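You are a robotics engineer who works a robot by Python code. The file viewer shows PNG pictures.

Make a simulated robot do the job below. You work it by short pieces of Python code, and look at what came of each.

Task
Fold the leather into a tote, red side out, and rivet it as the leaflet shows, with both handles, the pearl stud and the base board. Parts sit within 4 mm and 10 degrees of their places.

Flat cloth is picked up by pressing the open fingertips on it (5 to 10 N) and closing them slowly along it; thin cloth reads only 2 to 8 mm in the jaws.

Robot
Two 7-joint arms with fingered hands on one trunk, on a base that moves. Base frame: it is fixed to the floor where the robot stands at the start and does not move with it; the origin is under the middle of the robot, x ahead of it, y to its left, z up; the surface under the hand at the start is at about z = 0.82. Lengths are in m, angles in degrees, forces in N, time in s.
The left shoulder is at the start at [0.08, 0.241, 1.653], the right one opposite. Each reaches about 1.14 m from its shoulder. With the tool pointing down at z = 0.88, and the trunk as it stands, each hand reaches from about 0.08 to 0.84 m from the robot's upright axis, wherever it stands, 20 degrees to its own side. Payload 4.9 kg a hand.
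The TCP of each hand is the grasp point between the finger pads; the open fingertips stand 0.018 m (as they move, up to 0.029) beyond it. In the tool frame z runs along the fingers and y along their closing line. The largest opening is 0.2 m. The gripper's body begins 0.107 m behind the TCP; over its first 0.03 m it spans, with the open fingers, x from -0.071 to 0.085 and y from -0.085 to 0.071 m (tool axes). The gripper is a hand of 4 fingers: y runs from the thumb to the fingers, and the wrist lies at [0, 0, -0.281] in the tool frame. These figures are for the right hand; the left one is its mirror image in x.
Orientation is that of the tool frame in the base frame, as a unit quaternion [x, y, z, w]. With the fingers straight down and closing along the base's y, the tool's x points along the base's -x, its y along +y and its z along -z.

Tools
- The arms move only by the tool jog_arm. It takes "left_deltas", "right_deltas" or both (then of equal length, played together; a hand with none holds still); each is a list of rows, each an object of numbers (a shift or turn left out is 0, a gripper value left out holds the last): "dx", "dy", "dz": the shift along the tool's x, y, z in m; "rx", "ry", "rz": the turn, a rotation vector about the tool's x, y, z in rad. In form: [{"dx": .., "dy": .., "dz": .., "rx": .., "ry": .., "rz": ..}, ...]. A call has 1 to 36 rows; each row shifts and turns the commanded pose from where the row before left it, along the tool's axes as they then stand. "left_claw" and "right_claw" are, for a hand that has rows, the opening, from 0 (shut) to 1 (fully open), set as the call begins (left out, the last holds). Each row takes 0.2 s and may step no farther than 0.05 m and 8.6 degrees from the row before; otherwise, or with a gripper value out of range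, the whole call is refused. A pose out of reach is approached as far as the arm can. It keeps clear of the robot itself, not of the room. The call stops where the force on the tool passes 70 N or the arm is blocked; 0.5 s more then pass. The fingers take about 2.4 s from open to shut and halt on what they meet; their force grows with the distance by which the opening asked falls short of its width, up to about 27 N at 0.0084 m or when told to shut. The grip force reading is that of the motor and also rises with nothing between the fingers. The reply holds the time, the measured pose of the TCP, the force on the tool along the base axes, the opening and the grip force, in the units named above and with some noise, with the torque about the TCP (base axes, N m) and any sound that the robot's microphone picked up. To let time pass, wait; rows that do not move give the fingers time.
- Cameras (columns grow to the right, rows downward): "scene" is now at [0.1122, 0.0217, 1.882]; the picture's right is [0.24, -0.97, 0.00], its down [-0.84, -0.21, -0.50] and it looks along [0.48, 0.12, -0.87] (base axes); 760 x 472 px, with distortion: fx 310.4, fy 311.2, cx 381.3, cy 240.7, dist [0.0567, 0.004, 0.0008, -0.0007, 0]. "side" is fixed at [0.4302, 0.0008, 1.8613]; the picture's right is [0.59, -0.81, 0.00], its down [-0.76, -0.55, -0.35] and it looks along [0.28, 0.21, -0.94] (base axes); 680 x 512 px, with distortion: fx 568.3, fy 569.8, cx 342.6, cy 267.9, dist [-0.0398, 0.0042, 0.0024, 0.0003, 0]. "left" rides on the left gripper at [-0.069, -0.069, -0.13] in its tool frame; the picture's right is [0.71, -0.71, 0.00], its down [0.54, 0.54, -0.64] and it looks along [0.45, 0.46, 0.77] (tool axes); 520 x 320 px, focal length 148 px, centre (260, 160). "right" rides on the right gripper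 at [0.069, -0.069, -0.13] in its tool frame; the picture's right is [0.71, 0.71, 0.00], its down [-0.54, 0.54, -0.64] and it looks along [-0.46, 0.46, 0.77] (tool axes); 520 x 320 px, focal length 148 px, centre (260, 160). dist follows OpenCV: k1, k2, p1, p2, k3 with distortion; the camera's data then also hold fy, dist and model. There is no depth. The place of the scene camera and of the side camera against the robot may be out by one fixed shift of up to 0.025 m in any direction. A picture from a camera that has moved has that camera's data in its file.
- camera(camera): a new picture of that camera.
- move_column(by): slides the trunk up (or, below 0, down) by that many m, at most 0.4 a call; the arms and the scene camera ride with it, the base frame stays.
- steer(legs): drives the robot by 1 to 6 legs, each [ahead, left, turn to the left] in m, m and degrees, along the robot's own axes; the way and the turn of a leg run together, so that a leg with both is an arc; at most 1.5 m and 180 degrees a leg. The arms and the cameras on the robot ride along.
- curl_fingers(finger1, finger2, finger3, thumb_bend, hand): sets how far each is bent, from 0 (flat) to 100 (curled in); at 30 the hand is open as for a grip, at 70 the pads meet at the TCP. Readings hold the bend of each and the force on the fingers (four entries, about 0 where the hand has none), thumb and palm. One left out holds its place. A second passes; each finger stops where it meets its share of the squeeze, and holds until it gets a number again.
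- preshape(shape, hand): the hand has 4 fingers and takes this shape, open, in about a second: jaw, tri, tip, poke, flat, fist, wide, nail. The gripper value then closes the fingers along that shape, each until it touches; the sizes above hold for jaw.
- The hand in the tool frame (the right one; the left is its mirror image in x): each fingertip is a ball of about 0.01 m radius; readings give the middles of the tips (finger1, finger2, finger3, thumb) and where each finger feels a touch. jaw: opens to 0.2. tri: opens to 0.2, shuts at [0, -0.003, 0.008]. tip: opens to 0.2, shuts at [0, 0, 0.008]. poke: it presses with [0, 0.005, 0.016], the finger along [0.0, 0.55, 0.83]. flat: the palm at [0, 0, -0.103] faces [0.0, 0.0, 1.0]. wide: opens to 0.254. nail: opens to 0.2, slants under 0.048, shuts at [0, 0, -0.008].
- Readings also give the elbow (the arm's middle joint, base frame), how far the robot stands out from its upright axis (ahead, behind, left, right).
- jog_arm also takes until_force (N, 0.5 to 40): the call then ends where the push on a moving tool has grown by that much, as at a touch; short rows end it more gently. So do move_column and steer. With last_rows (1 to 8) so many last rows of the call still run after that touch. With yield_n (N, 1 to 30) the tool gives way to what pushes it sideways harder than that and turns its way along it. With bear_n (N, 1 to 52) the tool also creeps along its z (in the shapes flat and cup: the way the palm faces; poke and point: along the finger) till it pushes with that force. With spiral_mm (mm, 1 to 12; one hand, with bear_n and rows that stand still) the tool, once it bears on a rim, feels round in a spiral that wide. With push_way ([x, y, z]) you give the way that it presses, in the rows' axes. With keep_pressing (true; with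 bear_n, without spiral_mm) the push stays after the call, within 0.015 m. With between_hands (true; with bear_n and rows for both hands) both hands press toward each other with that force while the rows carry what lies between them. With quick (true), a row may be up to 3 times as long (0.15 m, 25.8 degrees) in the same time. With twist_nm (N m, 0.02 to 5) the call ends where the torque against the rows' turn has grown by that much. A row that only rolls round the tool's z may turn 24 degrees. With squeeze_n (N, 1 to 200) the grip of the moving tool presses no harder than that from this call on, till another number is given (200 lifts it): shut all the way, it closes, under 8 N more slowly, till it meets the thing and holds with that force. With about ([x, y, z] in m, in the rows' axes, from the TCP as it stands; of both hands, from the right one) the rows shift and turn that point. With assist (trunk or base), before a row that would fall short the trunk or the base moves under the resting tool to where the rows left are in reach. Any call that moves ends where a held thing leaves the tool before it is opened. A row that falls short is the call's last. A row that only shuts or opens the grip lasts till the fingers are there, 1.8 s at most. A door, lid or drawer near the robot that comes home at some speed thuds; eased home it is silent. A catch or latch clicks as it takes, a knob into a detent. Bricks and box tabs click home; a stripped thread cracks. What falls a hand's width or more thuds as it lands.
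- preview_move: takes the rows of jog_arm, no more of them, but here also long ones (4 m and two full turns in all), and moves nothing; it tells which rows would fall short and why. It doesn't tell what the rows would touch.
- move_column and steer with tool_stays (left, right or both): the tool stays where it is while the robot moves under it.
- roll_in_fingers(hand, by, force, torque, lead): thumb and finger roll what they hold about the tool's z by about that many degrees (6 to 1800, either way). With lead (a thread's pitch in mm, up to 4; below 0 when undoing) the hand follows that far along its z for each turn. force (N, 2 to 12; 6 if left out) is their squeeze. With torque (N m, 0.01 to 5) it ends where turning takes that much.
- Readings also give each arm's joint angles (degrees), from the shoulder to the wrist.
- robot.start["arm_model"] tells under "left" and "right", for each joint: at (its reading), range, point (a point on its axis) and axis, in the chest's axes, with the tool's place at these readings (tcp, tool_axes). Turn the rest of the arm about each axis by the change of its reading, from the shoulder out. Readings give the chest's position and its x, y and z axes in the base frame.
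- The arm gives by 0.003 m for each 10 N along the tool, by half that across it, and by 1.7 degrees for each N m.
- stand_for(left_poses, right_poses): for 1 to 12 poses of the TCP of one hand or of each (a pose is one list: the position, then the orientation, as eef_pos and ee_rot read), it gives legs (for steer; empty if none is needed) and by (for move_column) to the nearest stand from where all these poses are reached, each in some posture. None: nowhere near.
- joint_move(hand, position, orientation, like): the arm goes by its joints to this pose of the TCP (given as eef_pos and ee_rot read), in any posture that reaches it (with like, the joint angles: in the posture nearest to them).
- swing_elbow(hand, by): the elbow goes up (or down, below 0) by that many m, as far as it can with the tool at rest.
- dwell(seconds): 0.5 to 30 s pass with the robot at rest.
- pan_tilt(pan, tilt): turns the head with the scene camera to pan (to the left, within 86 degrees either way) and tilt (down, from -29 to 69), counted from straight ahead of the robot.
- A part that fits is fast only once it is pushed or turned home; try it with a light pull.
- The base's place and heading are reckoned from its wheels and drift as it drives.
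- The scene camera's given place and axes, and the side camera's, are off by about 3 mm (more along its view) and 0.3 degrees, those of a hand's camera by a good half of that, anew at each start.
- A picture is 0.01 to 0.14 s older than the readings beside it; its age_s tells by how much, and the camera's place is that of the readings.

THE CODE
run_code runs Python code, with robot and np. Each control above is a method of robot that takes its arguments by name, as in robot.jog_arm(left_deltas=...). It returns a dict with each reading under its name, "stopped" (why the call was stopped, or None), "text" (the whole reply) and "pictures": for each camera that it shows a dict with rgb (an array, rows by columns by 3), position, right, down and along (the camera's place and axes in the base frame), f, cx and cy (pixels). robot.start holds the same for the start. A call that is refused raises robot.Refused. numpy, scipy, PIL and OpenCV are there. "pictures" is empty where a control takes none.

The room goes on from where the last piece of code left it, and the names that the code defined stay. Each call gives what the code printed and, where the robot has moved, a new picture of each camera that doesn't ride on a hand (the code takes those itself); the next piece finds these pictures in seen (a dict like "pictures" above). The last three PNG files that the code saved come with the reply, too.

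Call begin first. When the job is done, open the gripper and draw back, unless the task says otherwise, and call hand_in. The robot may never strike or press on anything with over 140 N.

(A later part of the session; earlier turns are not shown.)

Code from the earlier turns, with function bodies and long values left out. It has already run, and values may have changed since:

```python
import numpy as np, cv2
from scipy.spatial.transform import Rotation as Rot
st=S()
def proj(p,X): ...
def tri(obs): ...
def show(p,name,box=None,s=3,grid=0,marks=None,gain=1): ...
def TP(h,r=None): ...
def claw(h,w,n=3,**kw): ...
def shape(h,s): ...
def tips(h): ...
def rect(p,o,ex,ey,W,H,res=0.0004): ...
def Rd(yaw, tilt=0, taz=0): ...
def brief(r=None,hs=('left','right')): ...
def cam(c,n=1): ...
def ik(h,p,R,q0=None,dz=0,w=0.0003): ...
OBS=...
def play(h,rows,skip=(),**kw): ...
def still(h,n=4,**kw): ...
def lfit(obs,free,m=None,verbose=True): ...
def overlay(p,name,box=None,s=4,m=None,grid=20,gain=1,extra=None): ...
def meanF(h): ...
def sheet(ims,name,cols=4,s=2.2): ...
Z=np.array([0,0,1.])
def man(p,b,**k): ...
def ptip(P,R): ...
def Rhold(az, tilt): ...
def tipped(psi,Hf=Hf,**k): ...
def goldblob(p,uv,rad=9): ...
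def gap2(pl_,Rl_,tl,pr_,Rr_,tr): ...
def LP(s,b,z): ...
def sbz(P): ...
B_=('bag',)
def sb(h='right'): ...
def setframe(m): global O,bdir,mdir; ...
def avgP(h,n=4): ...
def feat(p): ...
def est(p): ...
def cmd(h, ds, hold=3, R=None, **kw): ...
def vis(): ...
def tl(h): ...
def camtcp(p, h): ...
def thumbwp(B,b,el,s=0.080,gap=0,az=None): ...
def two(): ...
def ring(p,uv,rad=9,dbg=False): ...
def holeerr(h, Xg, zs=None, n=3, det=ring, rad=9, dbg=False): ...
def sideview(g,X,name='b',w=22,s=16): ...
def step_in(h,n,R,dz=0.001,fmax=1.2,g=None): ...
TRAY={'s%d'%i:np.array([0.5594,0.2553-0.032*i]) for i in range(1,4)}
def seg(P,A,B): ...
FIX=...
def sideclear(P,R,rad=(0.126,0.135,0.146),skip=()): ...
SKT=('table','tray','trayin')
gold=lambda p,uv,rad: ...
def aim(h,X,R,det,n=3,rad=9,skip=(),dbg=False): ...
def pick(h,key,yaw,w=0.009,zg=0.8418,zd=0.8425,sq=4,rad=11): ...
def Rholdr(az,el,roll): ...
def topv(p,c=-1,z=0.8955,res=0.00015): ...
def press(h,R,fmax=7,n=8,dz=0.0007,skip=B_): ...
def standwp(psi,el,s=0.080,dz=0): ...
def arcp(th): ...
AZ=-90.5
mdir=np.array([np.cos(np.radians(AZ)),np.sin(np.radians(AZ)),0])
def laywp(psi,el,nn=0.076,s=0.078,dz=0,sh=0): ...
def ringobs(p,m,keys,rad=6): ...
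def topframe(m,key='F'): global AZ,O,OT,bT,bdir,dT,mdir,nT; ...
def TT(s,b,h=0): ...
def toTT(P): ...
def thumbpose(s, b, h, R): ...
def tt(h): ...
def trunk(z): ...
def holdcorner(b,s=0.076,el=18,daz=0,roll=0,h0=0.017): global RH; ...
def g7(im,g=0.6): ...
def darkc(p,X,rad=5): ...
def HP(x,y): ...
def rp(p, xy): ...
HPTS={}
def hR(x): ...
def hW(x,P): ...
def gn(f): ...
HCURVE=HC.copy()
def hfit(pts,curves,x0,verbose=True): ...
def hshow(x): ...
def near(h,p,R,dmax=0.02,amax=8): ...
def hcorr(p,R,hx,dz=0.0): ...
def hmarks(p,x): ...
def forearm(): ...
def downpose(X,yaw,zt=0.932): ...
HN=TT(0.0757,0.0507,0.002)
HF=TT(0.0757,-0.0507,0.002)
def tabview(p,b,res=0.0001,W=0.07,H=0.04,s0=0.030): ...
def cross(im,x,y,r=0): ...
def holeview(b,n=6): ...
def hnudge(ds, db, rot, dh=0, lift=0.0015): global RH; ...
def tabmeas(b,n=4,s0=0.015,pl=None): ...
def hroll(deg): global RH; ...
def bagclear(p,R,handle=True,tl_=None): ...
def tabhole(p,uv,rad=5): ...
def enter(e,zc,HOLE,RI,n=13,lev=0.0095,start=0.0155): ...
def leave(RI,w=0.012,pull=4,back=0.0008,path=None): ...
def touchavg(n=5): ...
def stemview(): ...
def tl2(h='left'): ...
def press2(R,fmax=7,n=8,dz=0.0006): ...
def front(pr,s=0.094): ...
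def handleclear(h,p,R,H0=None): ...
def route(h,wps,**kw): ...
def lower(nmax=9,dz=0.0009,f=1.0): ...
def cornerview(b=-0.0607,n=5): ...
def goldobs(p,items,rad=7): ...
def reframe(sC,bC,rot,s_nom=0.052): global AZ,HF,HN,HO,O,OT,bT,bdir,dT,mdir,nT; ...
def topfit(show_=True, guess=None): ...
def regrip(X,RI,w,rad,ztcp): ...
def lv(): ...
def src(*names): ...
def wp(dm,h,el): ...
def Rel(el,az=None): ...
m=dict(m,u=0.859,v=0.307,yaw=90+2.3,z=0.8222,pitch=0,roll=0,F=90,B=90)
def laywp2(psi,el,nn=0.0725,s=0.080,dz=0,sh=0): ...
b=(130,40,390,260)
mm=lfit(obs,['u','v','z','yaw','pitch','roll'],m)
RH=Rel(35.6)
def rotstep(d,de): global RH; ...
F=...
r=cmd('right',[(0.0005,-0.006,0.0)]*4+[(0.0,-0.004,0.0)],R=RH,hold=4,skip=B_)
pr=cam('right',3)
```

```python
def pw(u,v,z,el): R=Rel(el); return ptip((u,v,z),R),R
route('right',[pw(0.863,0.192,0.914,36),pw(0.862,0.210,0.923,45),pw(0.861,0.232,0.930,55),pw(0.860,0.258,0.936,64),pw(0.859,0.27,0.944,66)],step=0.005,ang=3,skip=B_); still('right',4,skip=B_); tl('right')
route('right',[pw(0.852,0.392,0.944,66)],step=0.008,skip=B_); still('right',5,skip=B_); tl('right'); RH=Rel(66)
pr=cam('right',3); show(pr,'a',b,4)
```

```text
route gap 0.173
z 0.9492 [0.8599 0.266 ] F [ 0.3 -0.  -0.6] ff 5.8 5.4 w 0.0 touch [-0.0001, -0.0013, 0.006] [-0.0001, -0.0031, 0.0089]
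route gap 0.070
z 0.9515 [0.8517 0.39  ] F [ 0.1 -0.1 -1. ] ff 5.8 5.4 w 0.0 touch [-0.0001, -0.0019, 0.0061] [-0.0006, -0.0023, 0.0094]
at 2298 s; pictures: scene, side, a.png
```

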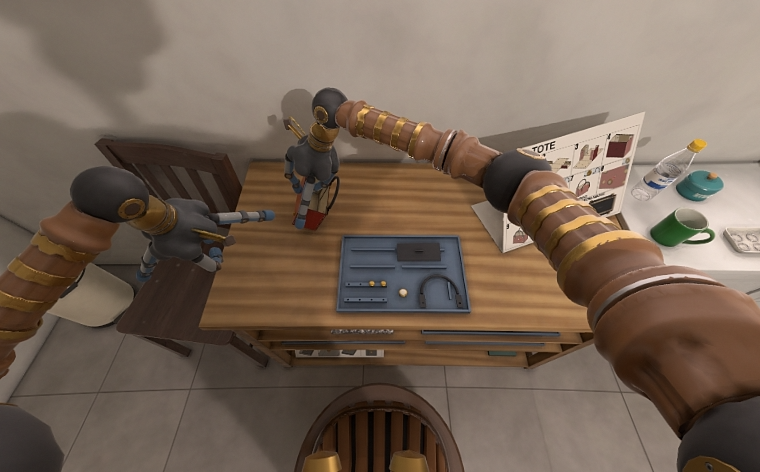

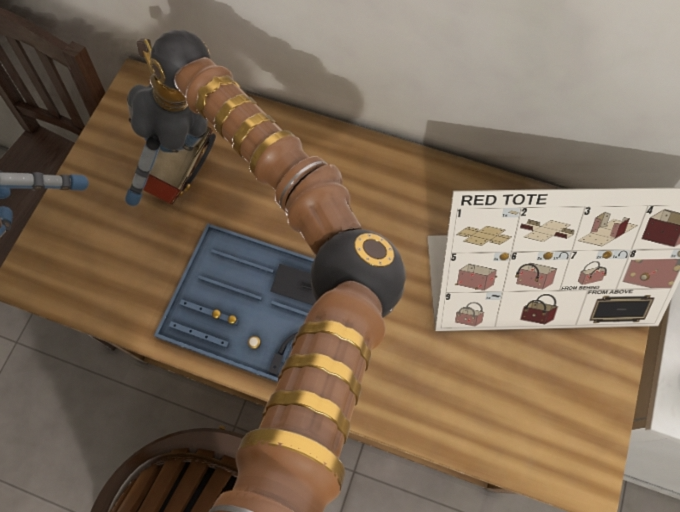

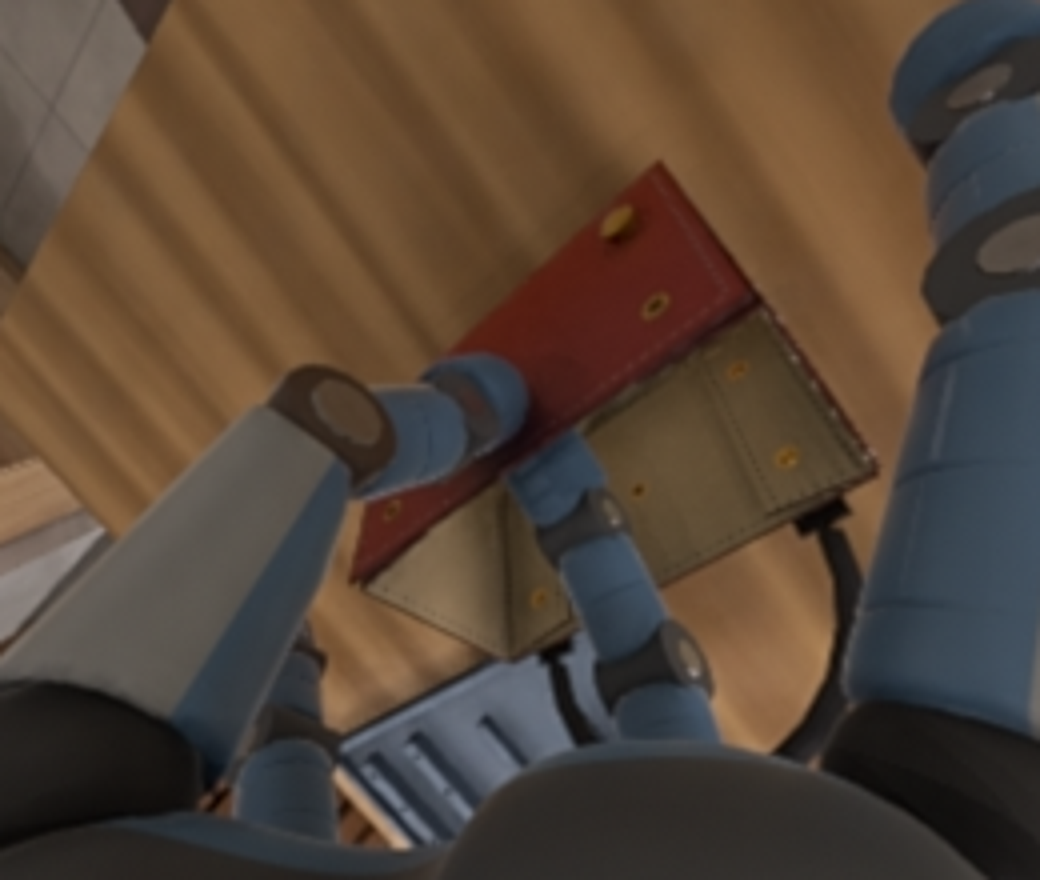

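```python
obs=man(pr,(b,4),B_UR=(654,305),B_UL=(392,510),B_cR=(756,294),B_cL=(353,578),F_C=(638,490),F_cR=(877,468),F_cL=(510,662))
m.update(pitch=-30,z=0.856,v=0.40,u=0.852)
mm=lfit(obs,['u','v','z','yaw','pitch','roll'],m); m.update(mm)
ps=np.radians(90+m['pitch']); print('psi',np.degrees(ps),'edge v',m['v']-0.036*np.sin(ps),'z',m['z']-0.036*np.cos(ps))
pr=cam('right',8); show(pr,'a',(265,75,310,120),20)
```

```text
{'u': 0.8503, 'v': 0.3981, 'z': 0.8587, 'yaw': 90.4, 'pitch': -28.6, 'roll': -0.2} err [1.3 0.8 0.9 1.1 0.3 0.2 0.6]
psi 61.43279395655264 edge v 0.36650219772080306 z 0.8414772021684241
at 2298 s; pictures: a.png
```

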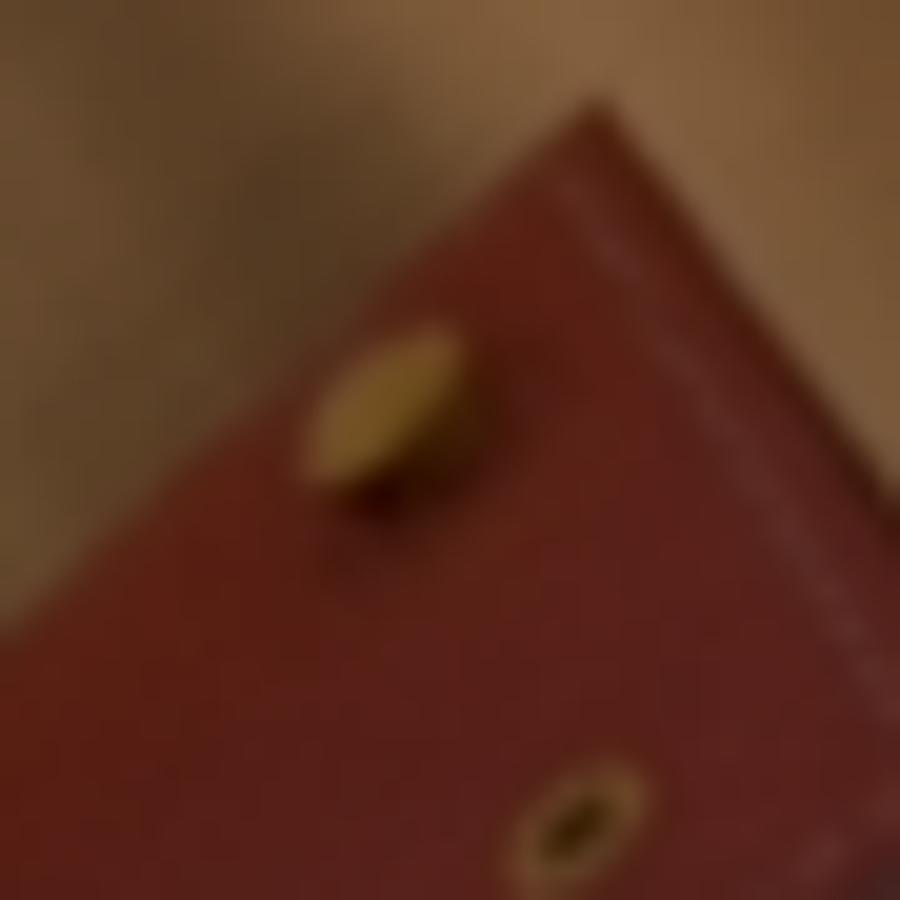

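```python
RH=Rel(66,AZ+2); route('right',[(ptip((0.852,0.401,0.930),RH),RH)],step=0.004,skip=B_); still('right',4,skip=B_); tl('right')
for i in range(4):
    if meanF('right')[2]>-0.3: break
    cmd('right',[(0,0,-0.001)],R=RH,hold=4,skip=B_); tl('right')
ang=np.radians(14.5); rad=0.106; F=meanF('right')[2]
for i in range(20):
    da=np.radians(2.4); a2=ang-da; rr=(0.0008 if F>1.6 else 0.0003 if F>0.8 else -0.0005 if F<-0.2 else 0)
    d=mdir*(rad*np.sin(ang)-(rad+rr)*np.sin(a2))+Z*((rad+rr)*np.cos(a2)-rad*np.cos(ang)); ang=a2; rad+=rr
    rotstep(d,-1.65); F=meanF('right')[2]; print(round(np.degrees(ang),1),round(rad,4),TP('right')[0].round(4),meanF('right').round(1))
    if F>4: break
pr=cam('right',3); show(pr,'a',b,4)
```

```text
route gap 0.070
z 0.9380 [0.8523 0.3989] F [ 0.5  0.2 -0.8] ff 5.9 5.5 w 0.0 touch [-0.0011, -0.0004, 0.0059] [-0.0005, -0.003, 0.0095]
z 0.9376 [0.852  0.3973] F [ 0.1  0.4 -0.9] ff 5.7 5.3 w 0.0 touch [0.0002, -0.0011, 0.006] [-0.0002, -0.0024, 0.0096]
z 0.9352 [0.8522 0.3977] F [-0.1 -0.2 -1. ] ff 5.7 5.4 w 0.0 touch [-0.0006, -0.0009, 0.0058] [0.0001, -0.0029, 0.0099]
z 0.9341 [0.8526 0.3988] F [-0.  -0.  -1.2] ff 5.6 5.3 w 0.0 touch [-0.0008, -0.0011, 0.0058] [-0.0001, -0.0034, 0.01]
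z 0.9337 [0.8528 0.3989] F [ 0.1  0.1 -0.8] ff 5.7 5.3 w 0.0 touch [-0.0003, -0.0005, 0.0058] [0.0002, -0.0031, 0.0102]
12.1 0.1055 [0.8516 0.3936 0.9333] [-0.1 -0.2 -1.4]
9.7 0.105 [0.8529 0.3887 0.9352] [ 0.1 -0.1 -0.9]
7.3 0.1045 [0.852  0.3836 0.9354] [ 0.  -0.  -0.7]
4.9 0.104 [0.8518 0.3791 0.934 ] [ 0.1  0.1 -0.8]
2.5 0.1035 [0.8527 0.374  0.9322] [ 0.   0.2 -0.7]
0.1 0.103 [0.8521 0.3696 0.9333] [0.  0.1 0.6]
-2.3 0.103 [0.8534 0.3657 0.9347] [0.2 0.3 0.4]
-4.7 0.103 [0.8527 0.3611 0.9333] [-0.8  0.   0.2]
-7.1 0.103 [0.8543 0.3572 0.9316] [-1.  -0.1  1.7]
-9.5 0.1038 [0.8542 0.3517 0.9326] [-0.6 -0.   0.4]
-11.9 0.1038 [0.8538 0.3468 0.9306] [ 0.7 -0.2  0.6]
-14.3 0.1038 [0.8542 0.3428 0.9313] [-0.2 -0.2  0.7]
-16.7 0.1038 [0.8542 0.3383 0.93  ] [ 0.7 -0.5  2.3]
-19.1 0.1046 [0.8551 0.3329 0.9293] [-0.3 -0.6  2.9]
-21.5 0.1054 [0.8544 0.3284 0.9267] [-0.1 -0.7  3.4]
-23.9 0.1062 [0.8547 0.3248 0.9278] [ 0.3 -0.4  1.4]
-26.3 0.1065 [0.8548 0.3194 0.9236] [ 0.5 -0.7  1.1]
-28.7 0.1068 [0.8554 0.3145 0.9224] [-0.9 -1.1  2.6]
-31.1 0.1076 [0.8555 0.3113 0.9208] [-0.3 -0.7  1.9]
-33.5 0.1084 [0.8559 0.3083 0.9189] [-0.4 -0.4  0.7]
at 2328 s; pictures: scene, side, a.png
```

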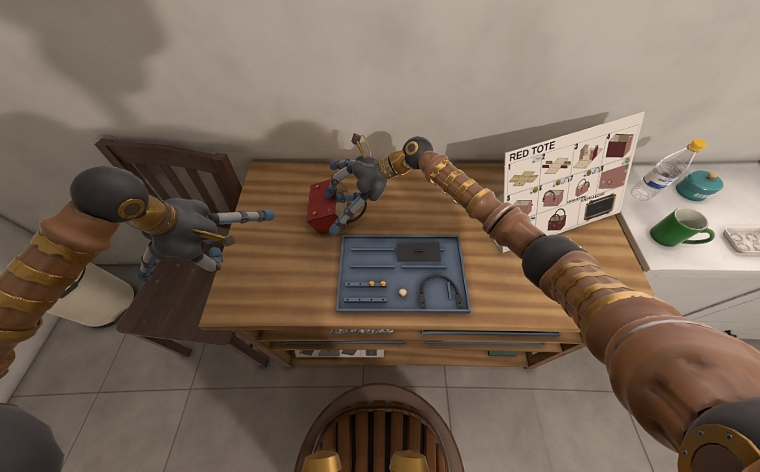

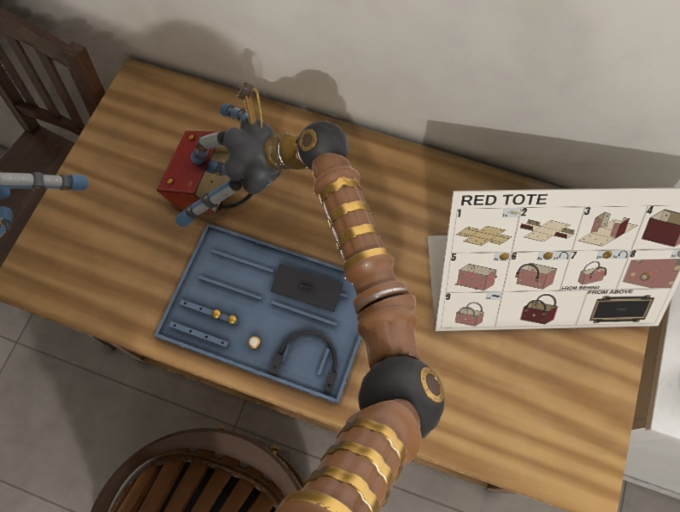

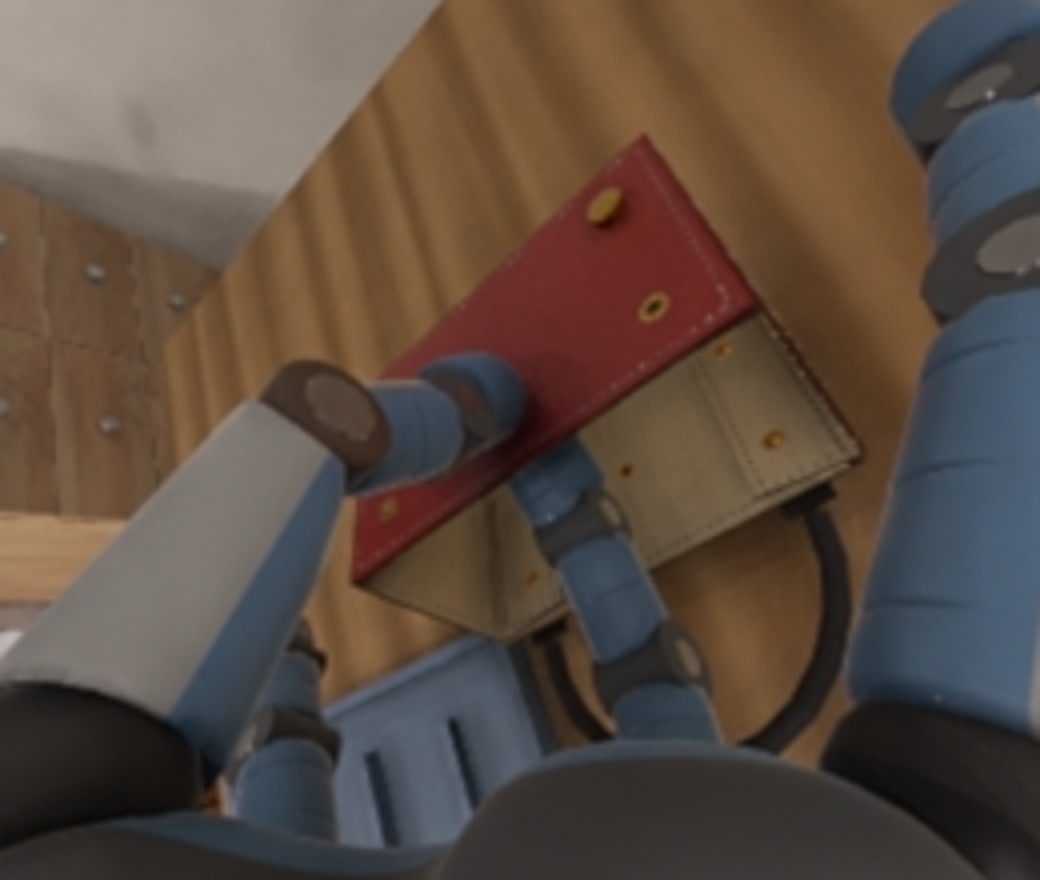

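```python
for i in range(10):
    rotstep(mdir*0.0028-Z*(0.0 if F>1.5 else 0.001 if F>0.3 else 0.002),-0.75); F=meanF('right')[2]; pz=(TP('right')[0]+RH.apply([0,0,0.008])); print(pz.round(4),meanF('right').round(1))
    if pz[2]<0.9035: break
claw('right',0.022,n=6,squeeze_n=200,skip=B_); tl2('right')
pr=cam('right',4); show(pr,'a',b,4); print(np.round(tips('right'),4))
```

```text
[0.8549 0.3108 0.9128] [-0.1 -0.3  0.8]
[0.8545 0.3077 0.9133] [-0.5 -0.2  1.1]
[0.8545 0.3059 0.9117] [-0.6 -0.2  0.4]
[0.8556 0.3027 0.9094] [-0.2 -0.2  0.3]
[0.855  0.3004 0.9087] [-0.3 -0.1  1. ]
[0.8548 0.298  0.9067] [-0.1  0.1  1.3]
[0.8556 0.2952 0.9057] [-0.1 -0.2  0.8]
[0.8559 0.2904 0.9059] [0.3 0.2 0.3]
[0.857  0.2894 0.9041] [-0.4  0.   1.2]
[0.8556 0.285  0.9036] [0.1 0.2 0. ]
z 0.9069 [0.8562 0.2778] F [ 0.  -0.1 -0.1] [0.0, 0.1, 0.0, 0.0, 0.1, 0.1] w 0.0218
[[1.0011 0.277  0.915 ]
 [0.8559 0.2752 0.8846]
 [0.7117 0.2556 0.9091]
 [0.8549 0.2938 0.9222]]
at 2341 s; pictures: scene, side, a.png
```

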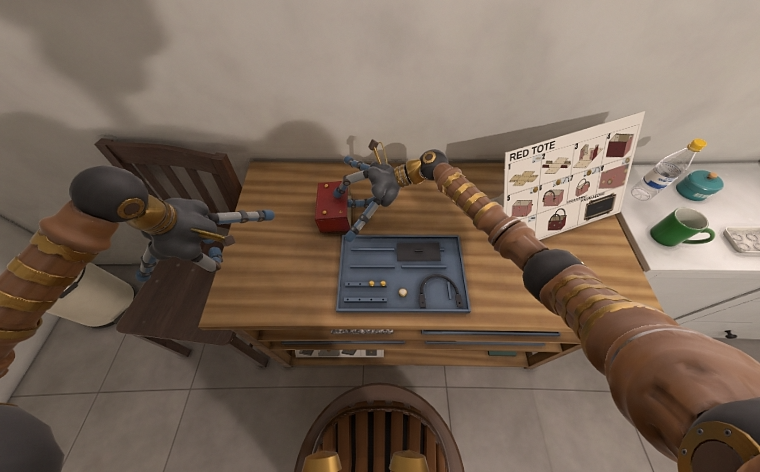

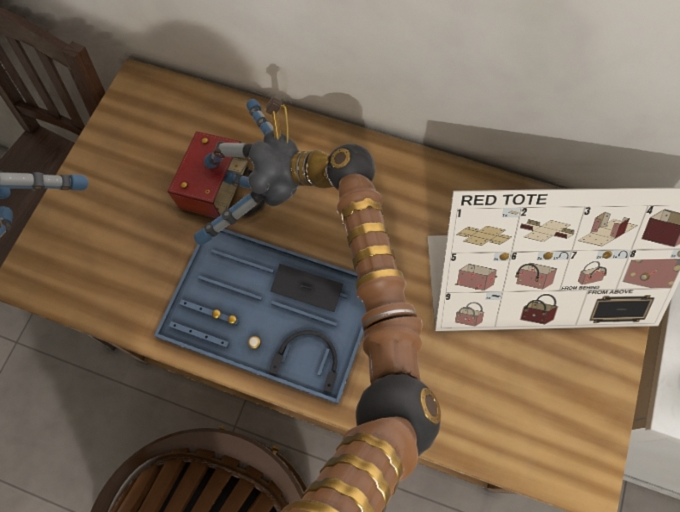

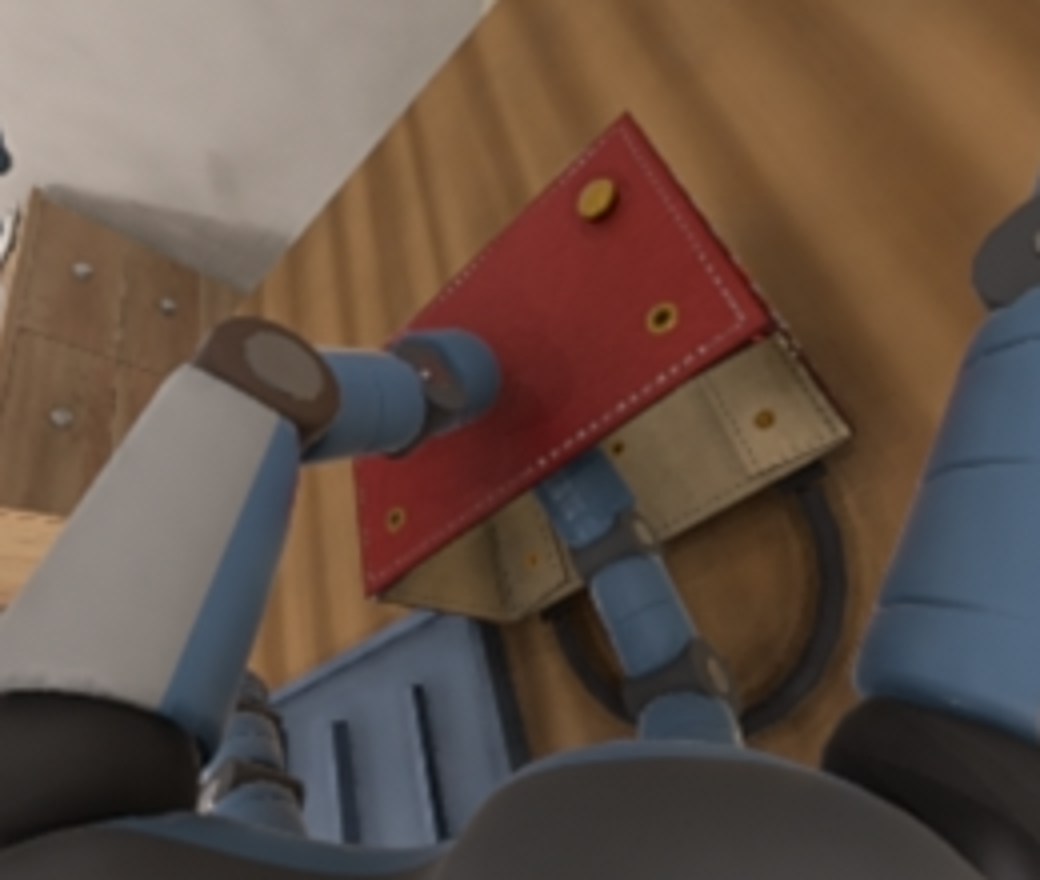

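```python
obs=man(pr,(b,4),B_UR=(661,318),B_UL=(395,518),B_cR=(775,324),B_cL=(367,598),F_C=(617,448),F_cR=(853,432),F_cL=(507,622))
m.update(pitch=-85,z=0.86,v=0.365,u=0.852)
mm=lfit(obs,['u','v','z','yaw','pitch','roll'],m); m.update(mm); topframe(m,'B'); print(OT,AZ,dT,nT)
cmd('right',[mdir*0.01+Z*0.001]*4,R=RH,skip=B_); prb=cam('right',4)
route('right',[((0.865,0.21,0.93),Rhold(AZ+3,36)),((0.89,0.15,0.98),Rhold(AZ+5,52))],step=0.02,skip=B_)
overlay(prb,'a',(130,20,390,220),4,m=m)
```

```text
{'u': 0.852, 'v': 0.3568, 'z': 0.8647, 'yaw': 95.0, 'pitch': -87.2, 'roll': -3.2} err [1.  0.5 0.7 0.7 0.3 0.6 1.1]
[0.8518 0.3587 0.9017] -88.16126224127262 [ 0.032  -0.9983  0.0495] [-0.0043  0.0494  0.9988]
route gap 0.231
at 2345 s; pictures: scene, side, a.png
```

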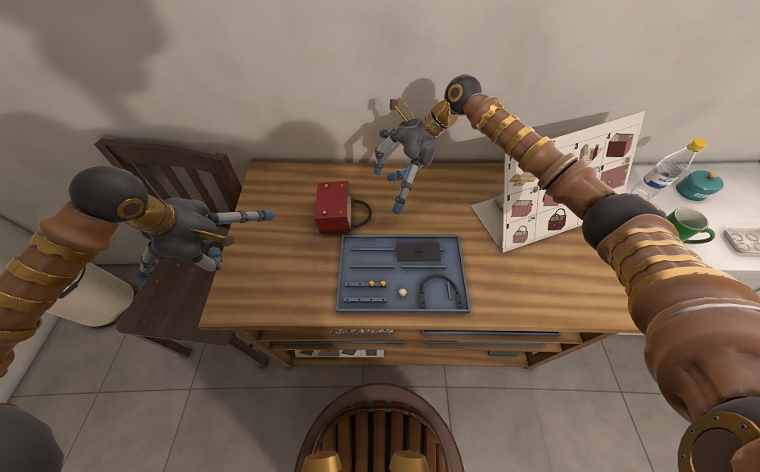

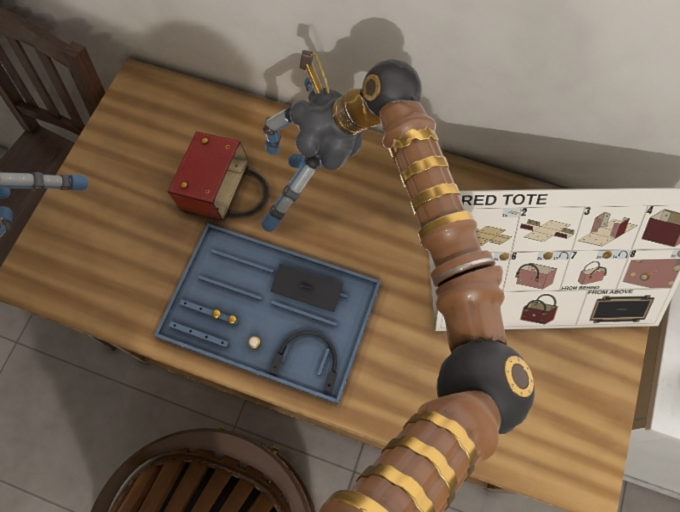

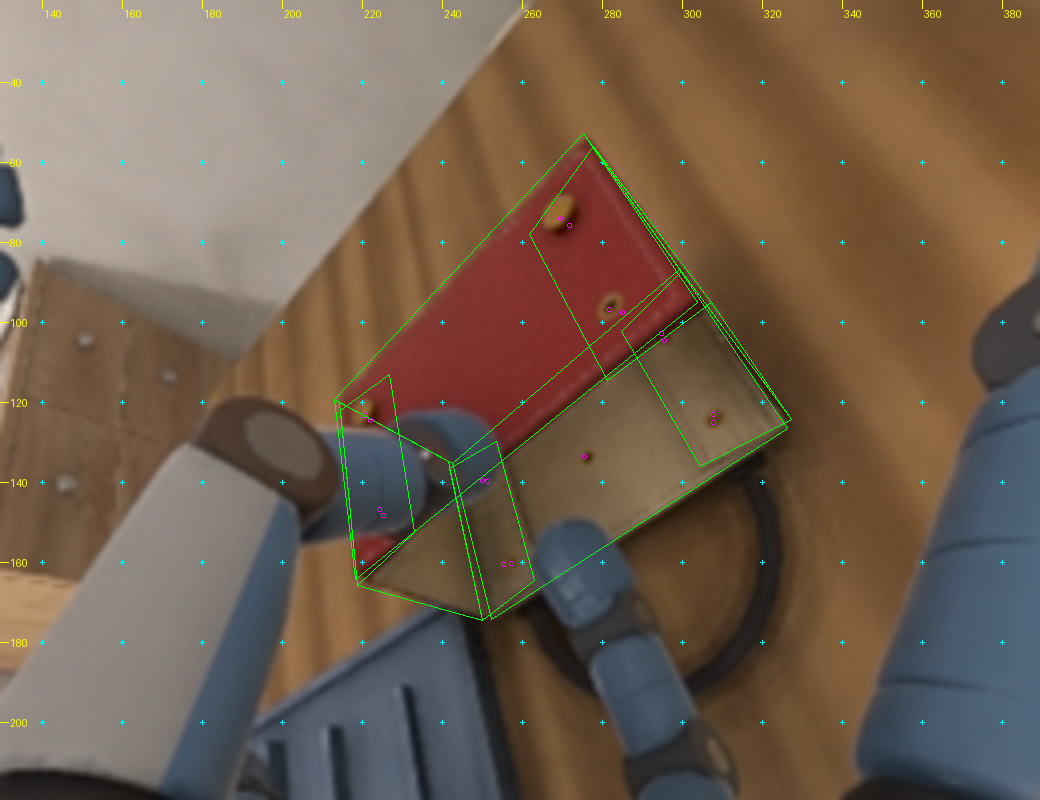

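```python
reframe(0.052,0,0)
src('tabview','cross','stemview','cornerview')
print([ (k,OBS[k]) for k in OBS if 'bag' in k] if isinstance(OBS,dict) else OBS)
pf,Rf=downpose(HF,-48,0.94); pn,Rn=downpose(HN,-138,0.94); print(pf,pn)
print(bagclear(pf,Rf,False),bagclear(pn,Rn,False))
```

```text
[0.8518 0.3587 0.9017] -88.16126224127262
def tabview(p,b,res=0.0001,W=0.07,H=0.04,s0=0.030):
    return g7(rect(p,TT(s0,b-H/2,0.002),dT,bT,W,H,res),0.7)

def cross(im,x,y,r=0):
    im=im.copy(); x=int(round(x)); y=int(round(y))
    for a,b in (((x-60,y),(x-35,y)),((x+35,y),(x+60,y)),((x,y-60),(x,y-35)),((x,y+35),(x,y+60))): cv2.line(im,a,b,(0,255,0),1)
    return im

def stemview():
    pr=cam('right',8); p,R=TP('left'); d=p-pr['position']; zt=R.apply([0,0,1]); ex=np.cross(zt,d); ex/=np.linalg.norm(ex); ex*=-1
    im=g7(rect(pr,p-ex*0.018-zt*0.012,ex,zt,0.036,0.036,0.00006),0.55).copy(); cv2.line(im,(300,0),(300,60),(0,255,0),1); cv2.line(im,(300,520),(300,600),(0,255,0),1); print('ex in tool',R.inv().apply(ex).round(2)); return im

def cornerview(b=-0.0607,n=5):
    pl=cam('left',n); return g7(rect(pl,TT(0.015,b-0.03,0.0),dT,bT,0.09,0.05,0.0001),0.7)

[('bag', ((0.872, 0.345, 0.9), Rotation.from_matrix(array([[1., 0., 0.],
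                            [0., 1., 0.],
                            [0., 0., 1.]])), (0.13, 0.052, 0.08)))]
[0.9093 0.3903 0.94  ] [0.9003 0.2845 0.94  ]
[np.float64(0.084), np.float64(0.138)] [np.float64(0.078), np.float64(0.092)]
at 2345 s; pictures: none, as the robot has not moved
```

```python
route('right',[((0.93,0.11,1.06),Rholdr(AZ+10,70,-50))],step=0.03)
route('left',[((0.76,0.47,0.99),Rd(-52,6,0)),(pf+Z*0.02,Rf),(pf,Rf)],step=0.03,skip=B_); plf=cam('left',8)
route('left',[((pf+pn)/2+Z*0.02,Rd(-93)),(pn,Rn)],step=0.03,skip=B_); pln=cam('left',8)
def hv(pl,b,h=0.0): return cross(cross(g7(rect(pl,TT(0.015,b-0.025,h),dT,bT,0.09,0.05,0.0001),0.7),607,250),128,250)
sheet([hv(plf,-0.0507),hv(pln,0.0507)],'a',cols=1,s=1.2)
show(pln,'b',(180,0,420,180),4)
```

```text
route gap 0.304
route gap 0.076
route gap 0.046
at 2353 s; pictures: scene, side, a.png, b.png
```

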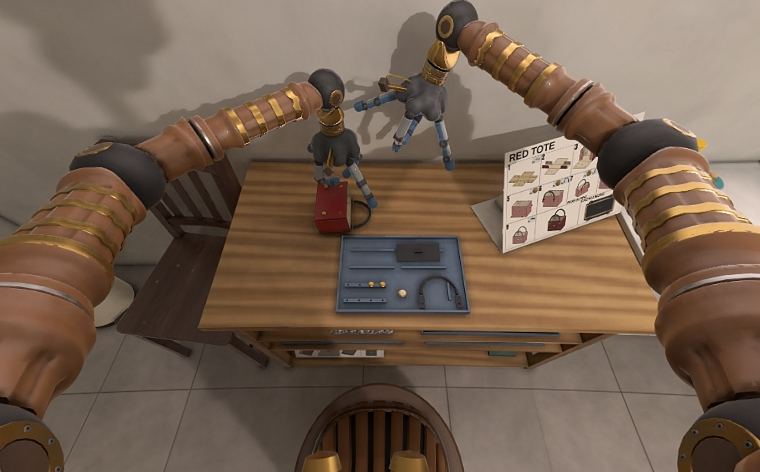

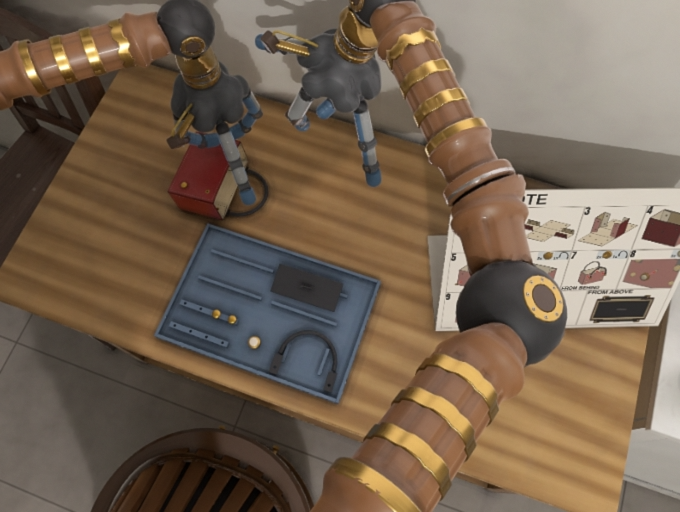

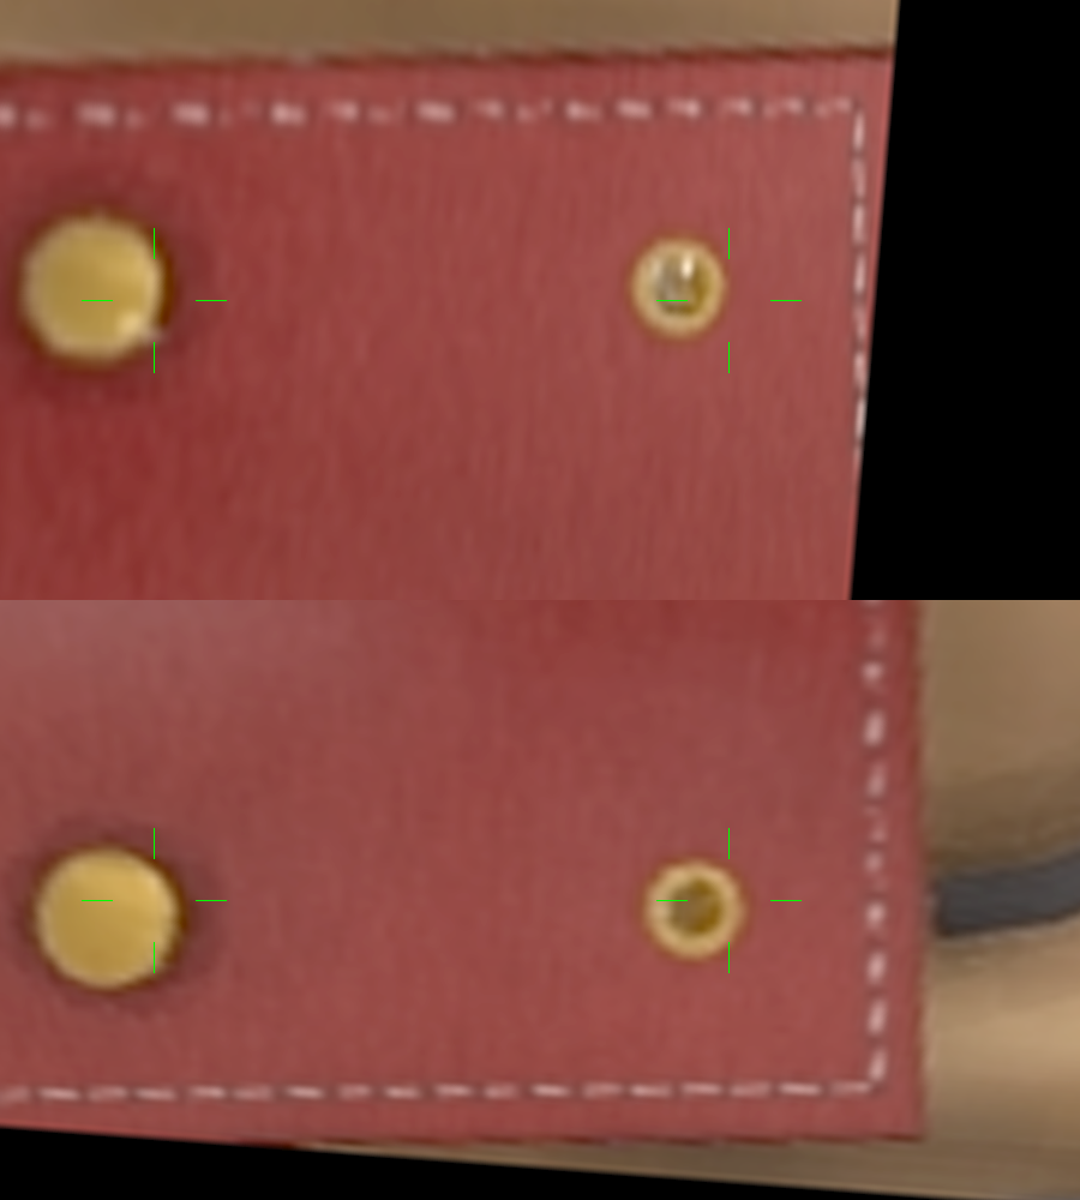

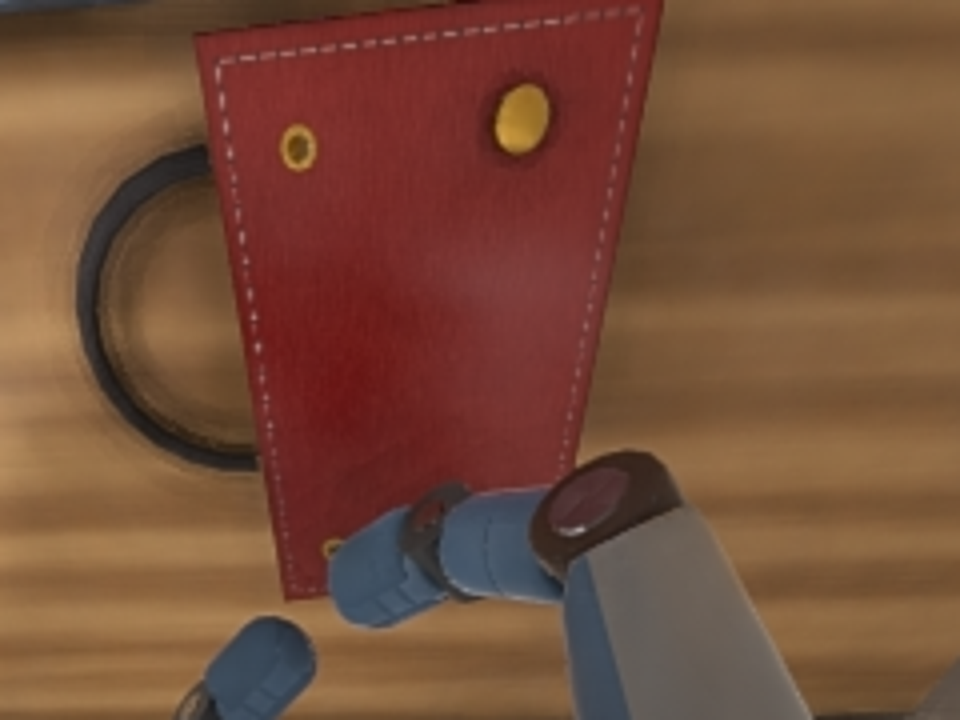

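```python
def zoomhole(pl,s,b,W=0.016): return g7(rect(pl,TT(s-W/2,b-W/2,0.0),dT,bT,W,W,W/500),0.8)[:500,:500]
a1=zoomhole(plf,0.0716,-0.0518); a2=zoomhole(pln,0.0729,0.0515)
sheet([a1,a2],'a',cols=2,s=1.2)
# triangulate the rings with the right-camera picture as well
for nm,pl,s_,b_ in (('far',plf,0.0716,-0.0518),('near',pln,0.0729,0.0515)):
    X=TT(s_,b_,0); ob=[(pl,ring(pl,proj(pl,X)[0],6))]
    for p_ in (pr,)+((prb,) if nm=='far' else ()): ob.append((p_,ring(p_,proj(p_,TT(0.0757,np.sign(b_)*0.0507,0))[0],7)))
    T_=tri(ob); print(nm,T_, toTT(T_[0] if isinstance(T_,tuple) else T_))
```

```text
far (array([0.9048, 0.2874, 0.9035]), [0.7856790377403994, 0.8776984189170829, 0.13430072493084363]) [ 0.0729 -0.0507 -0.0019]
near (array([0.8023, 0.2835, 0.9036]), [0.8037323333423125, 0.5038001741807359]) [ 0.0736  0.0519 -0.0015]
at 2353 s; pictures: a.png
```

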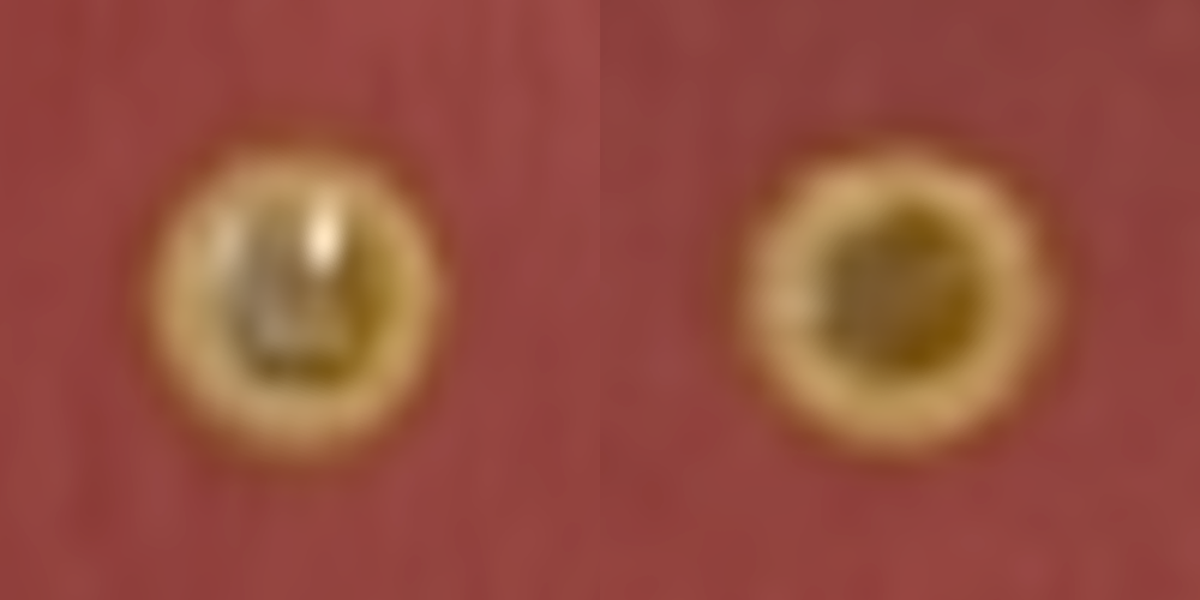

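```python
OT=OT-nT*0.0014; reframe(0.052-0.003,0.0004,-0.6)
route('left',[((0.83,0.40,0.98),Rd(-115,2,0)),((0.72,0.44,0.97),Rd(-90,6,0)),((0.62,0.40,0.96),Rd(-60,6,0))],step=0.03,skip=B_)
trunk(1.51); shape('left','tip'); claw('left',0.014,n=6,squeeze_n=200)
print(FIX.keys(),TRAY, FIX['h2'])
print(HPTS, HCURVE[[0,10,-1]]); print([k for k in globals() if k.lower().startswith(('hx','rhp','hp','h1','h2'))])
brief()
```

```text
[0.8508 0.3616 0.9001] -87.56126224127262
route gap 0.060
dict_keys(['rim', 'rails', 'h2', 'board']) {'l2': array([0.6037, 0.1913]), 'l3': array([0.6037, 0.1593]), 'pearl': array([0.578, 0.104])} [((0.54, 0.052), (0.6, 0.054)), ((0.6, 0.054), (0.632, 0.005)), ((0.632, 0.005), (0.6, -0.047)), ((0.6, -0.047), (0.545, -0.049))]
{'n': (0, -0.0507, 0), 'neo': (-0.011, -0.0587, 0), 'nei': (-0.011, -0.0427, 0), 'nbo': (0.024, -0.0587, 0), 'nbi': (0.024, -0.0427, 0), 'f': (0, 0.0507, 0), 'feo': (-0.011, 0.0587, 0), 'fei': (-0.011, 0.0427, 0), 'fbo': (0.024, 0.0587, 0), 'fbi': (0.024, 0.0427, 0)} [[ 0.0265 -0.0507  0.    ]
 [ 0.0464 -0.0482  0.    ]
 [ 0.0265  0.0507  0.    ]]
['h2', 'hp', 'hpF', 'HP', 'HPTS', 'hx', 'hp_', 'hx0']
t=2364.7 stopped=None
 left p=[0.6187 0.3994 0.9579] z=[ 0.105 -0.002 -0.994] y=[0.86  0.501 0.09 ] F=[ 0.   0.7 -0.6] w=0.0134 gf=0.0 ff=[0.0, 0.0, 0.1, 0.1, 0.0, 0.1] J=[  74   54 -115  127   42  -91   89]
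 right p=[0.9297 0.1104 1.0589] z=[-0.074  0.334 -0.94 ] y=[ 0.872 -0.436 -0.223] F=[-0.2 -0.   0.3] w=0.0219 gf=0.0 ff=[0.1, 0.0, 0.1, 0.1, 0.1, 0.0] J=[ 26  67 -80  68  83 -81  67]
at 2365 s; pictures: scene, side
```

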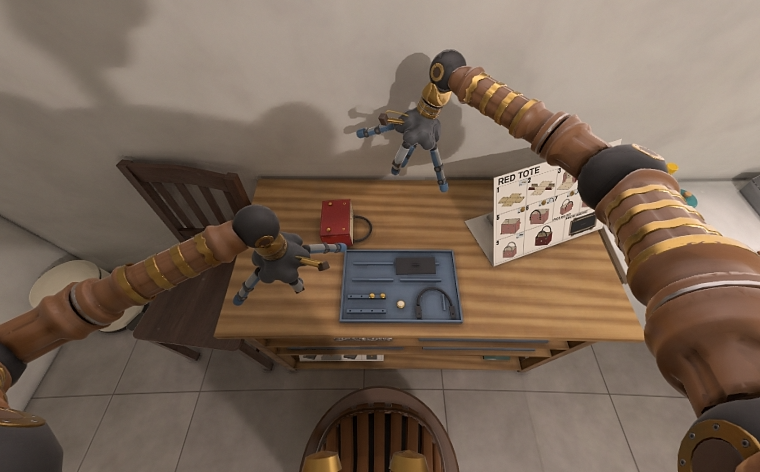

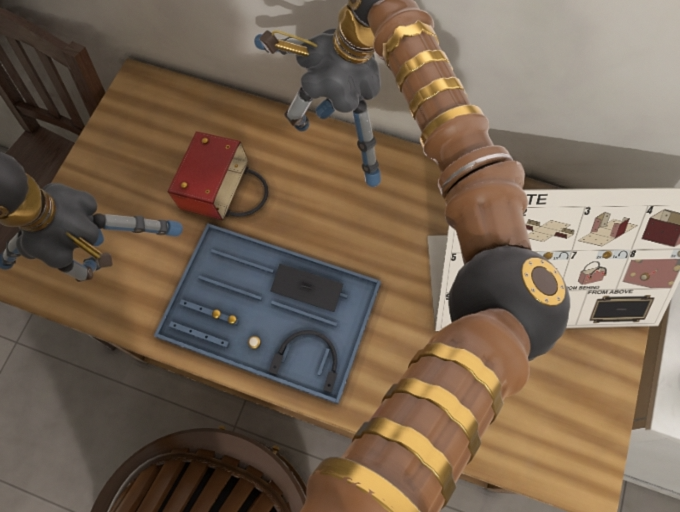

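```python
q=st.r['left_joint angles']
for P,yaw in (((0.594,0.052,0.85),5),((0.594,-0.047,0.85),5),((0.594,0.052,0.85),185),((0.594,0.052,0.85),-175),((0.90,0.25,0.92),95),((0.90,0.25,0.92),-85)):
    q_,e1,e2=ik('left',np.array(P),Rd(yaw)); print(P,yaw,q_.round(0),round(e1,4),round(e2,1))
route('left',[((0.61,0.25,0.94),Rd(-25)),((0.60,0.10,0.92),Rd(0)),((0.585,0.03,0.90),Rd(5))],step=0.03,skip=B_+SKT); brief(hs='left')
ph1=cam('left',6); show(ph1,'a',(140,0,400,200),4)
show(g7(rect(ph1,(0.66,0.09,0.835),(0,-1,0),(-1,0,0),0.18,0.14,0.00016),0.6),'b',s=1)
```

```text
(0.594, 0.052, 0.85) 5 [ -14.   11.  -35.   94.    6. -103.  144.] 0.0 0.0
(0.594, -0.047, 0.85) 5 [-24.  21. -36.  82.  12. -99. 155.] 0.0 0.0
(0.594, 0.052, 0.85) 185 [ -14.   11.  -35.   94.    6. -103.  -36.] 0.0 0.0
(0.594, 0.052, 0.85) -175 [ -14.   11.  -35.   94.    6. -103.  -36.] 0.0 0.0
(0.9, 0.25, 0.92) 95 [  -3.   37.  -18.   65.   11.  -99. -156.] 0.0 0.0
(0.9, 0.25, 0.92) -85 [ -3.  37. -18.  65.  11. -99.  24.] 0.0 0.0
route gap 0.154
t=2369.0 stopped=None
 left p=[0.5828 0.0312 0.8998] z=[-0.002  0.    -1.   ] y=[-0.091  0.996  0.   ] F=[ 0.3  0.6 -0.6] w=0.0135 gf=0.0 ff=[0.1, 0.1, 0.0, 0.1, 0.0, 0.0] J=[  12   29  -78   99   29 -104  167]
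at 2369 s; pictures: scene, side, a.png, b.png
```

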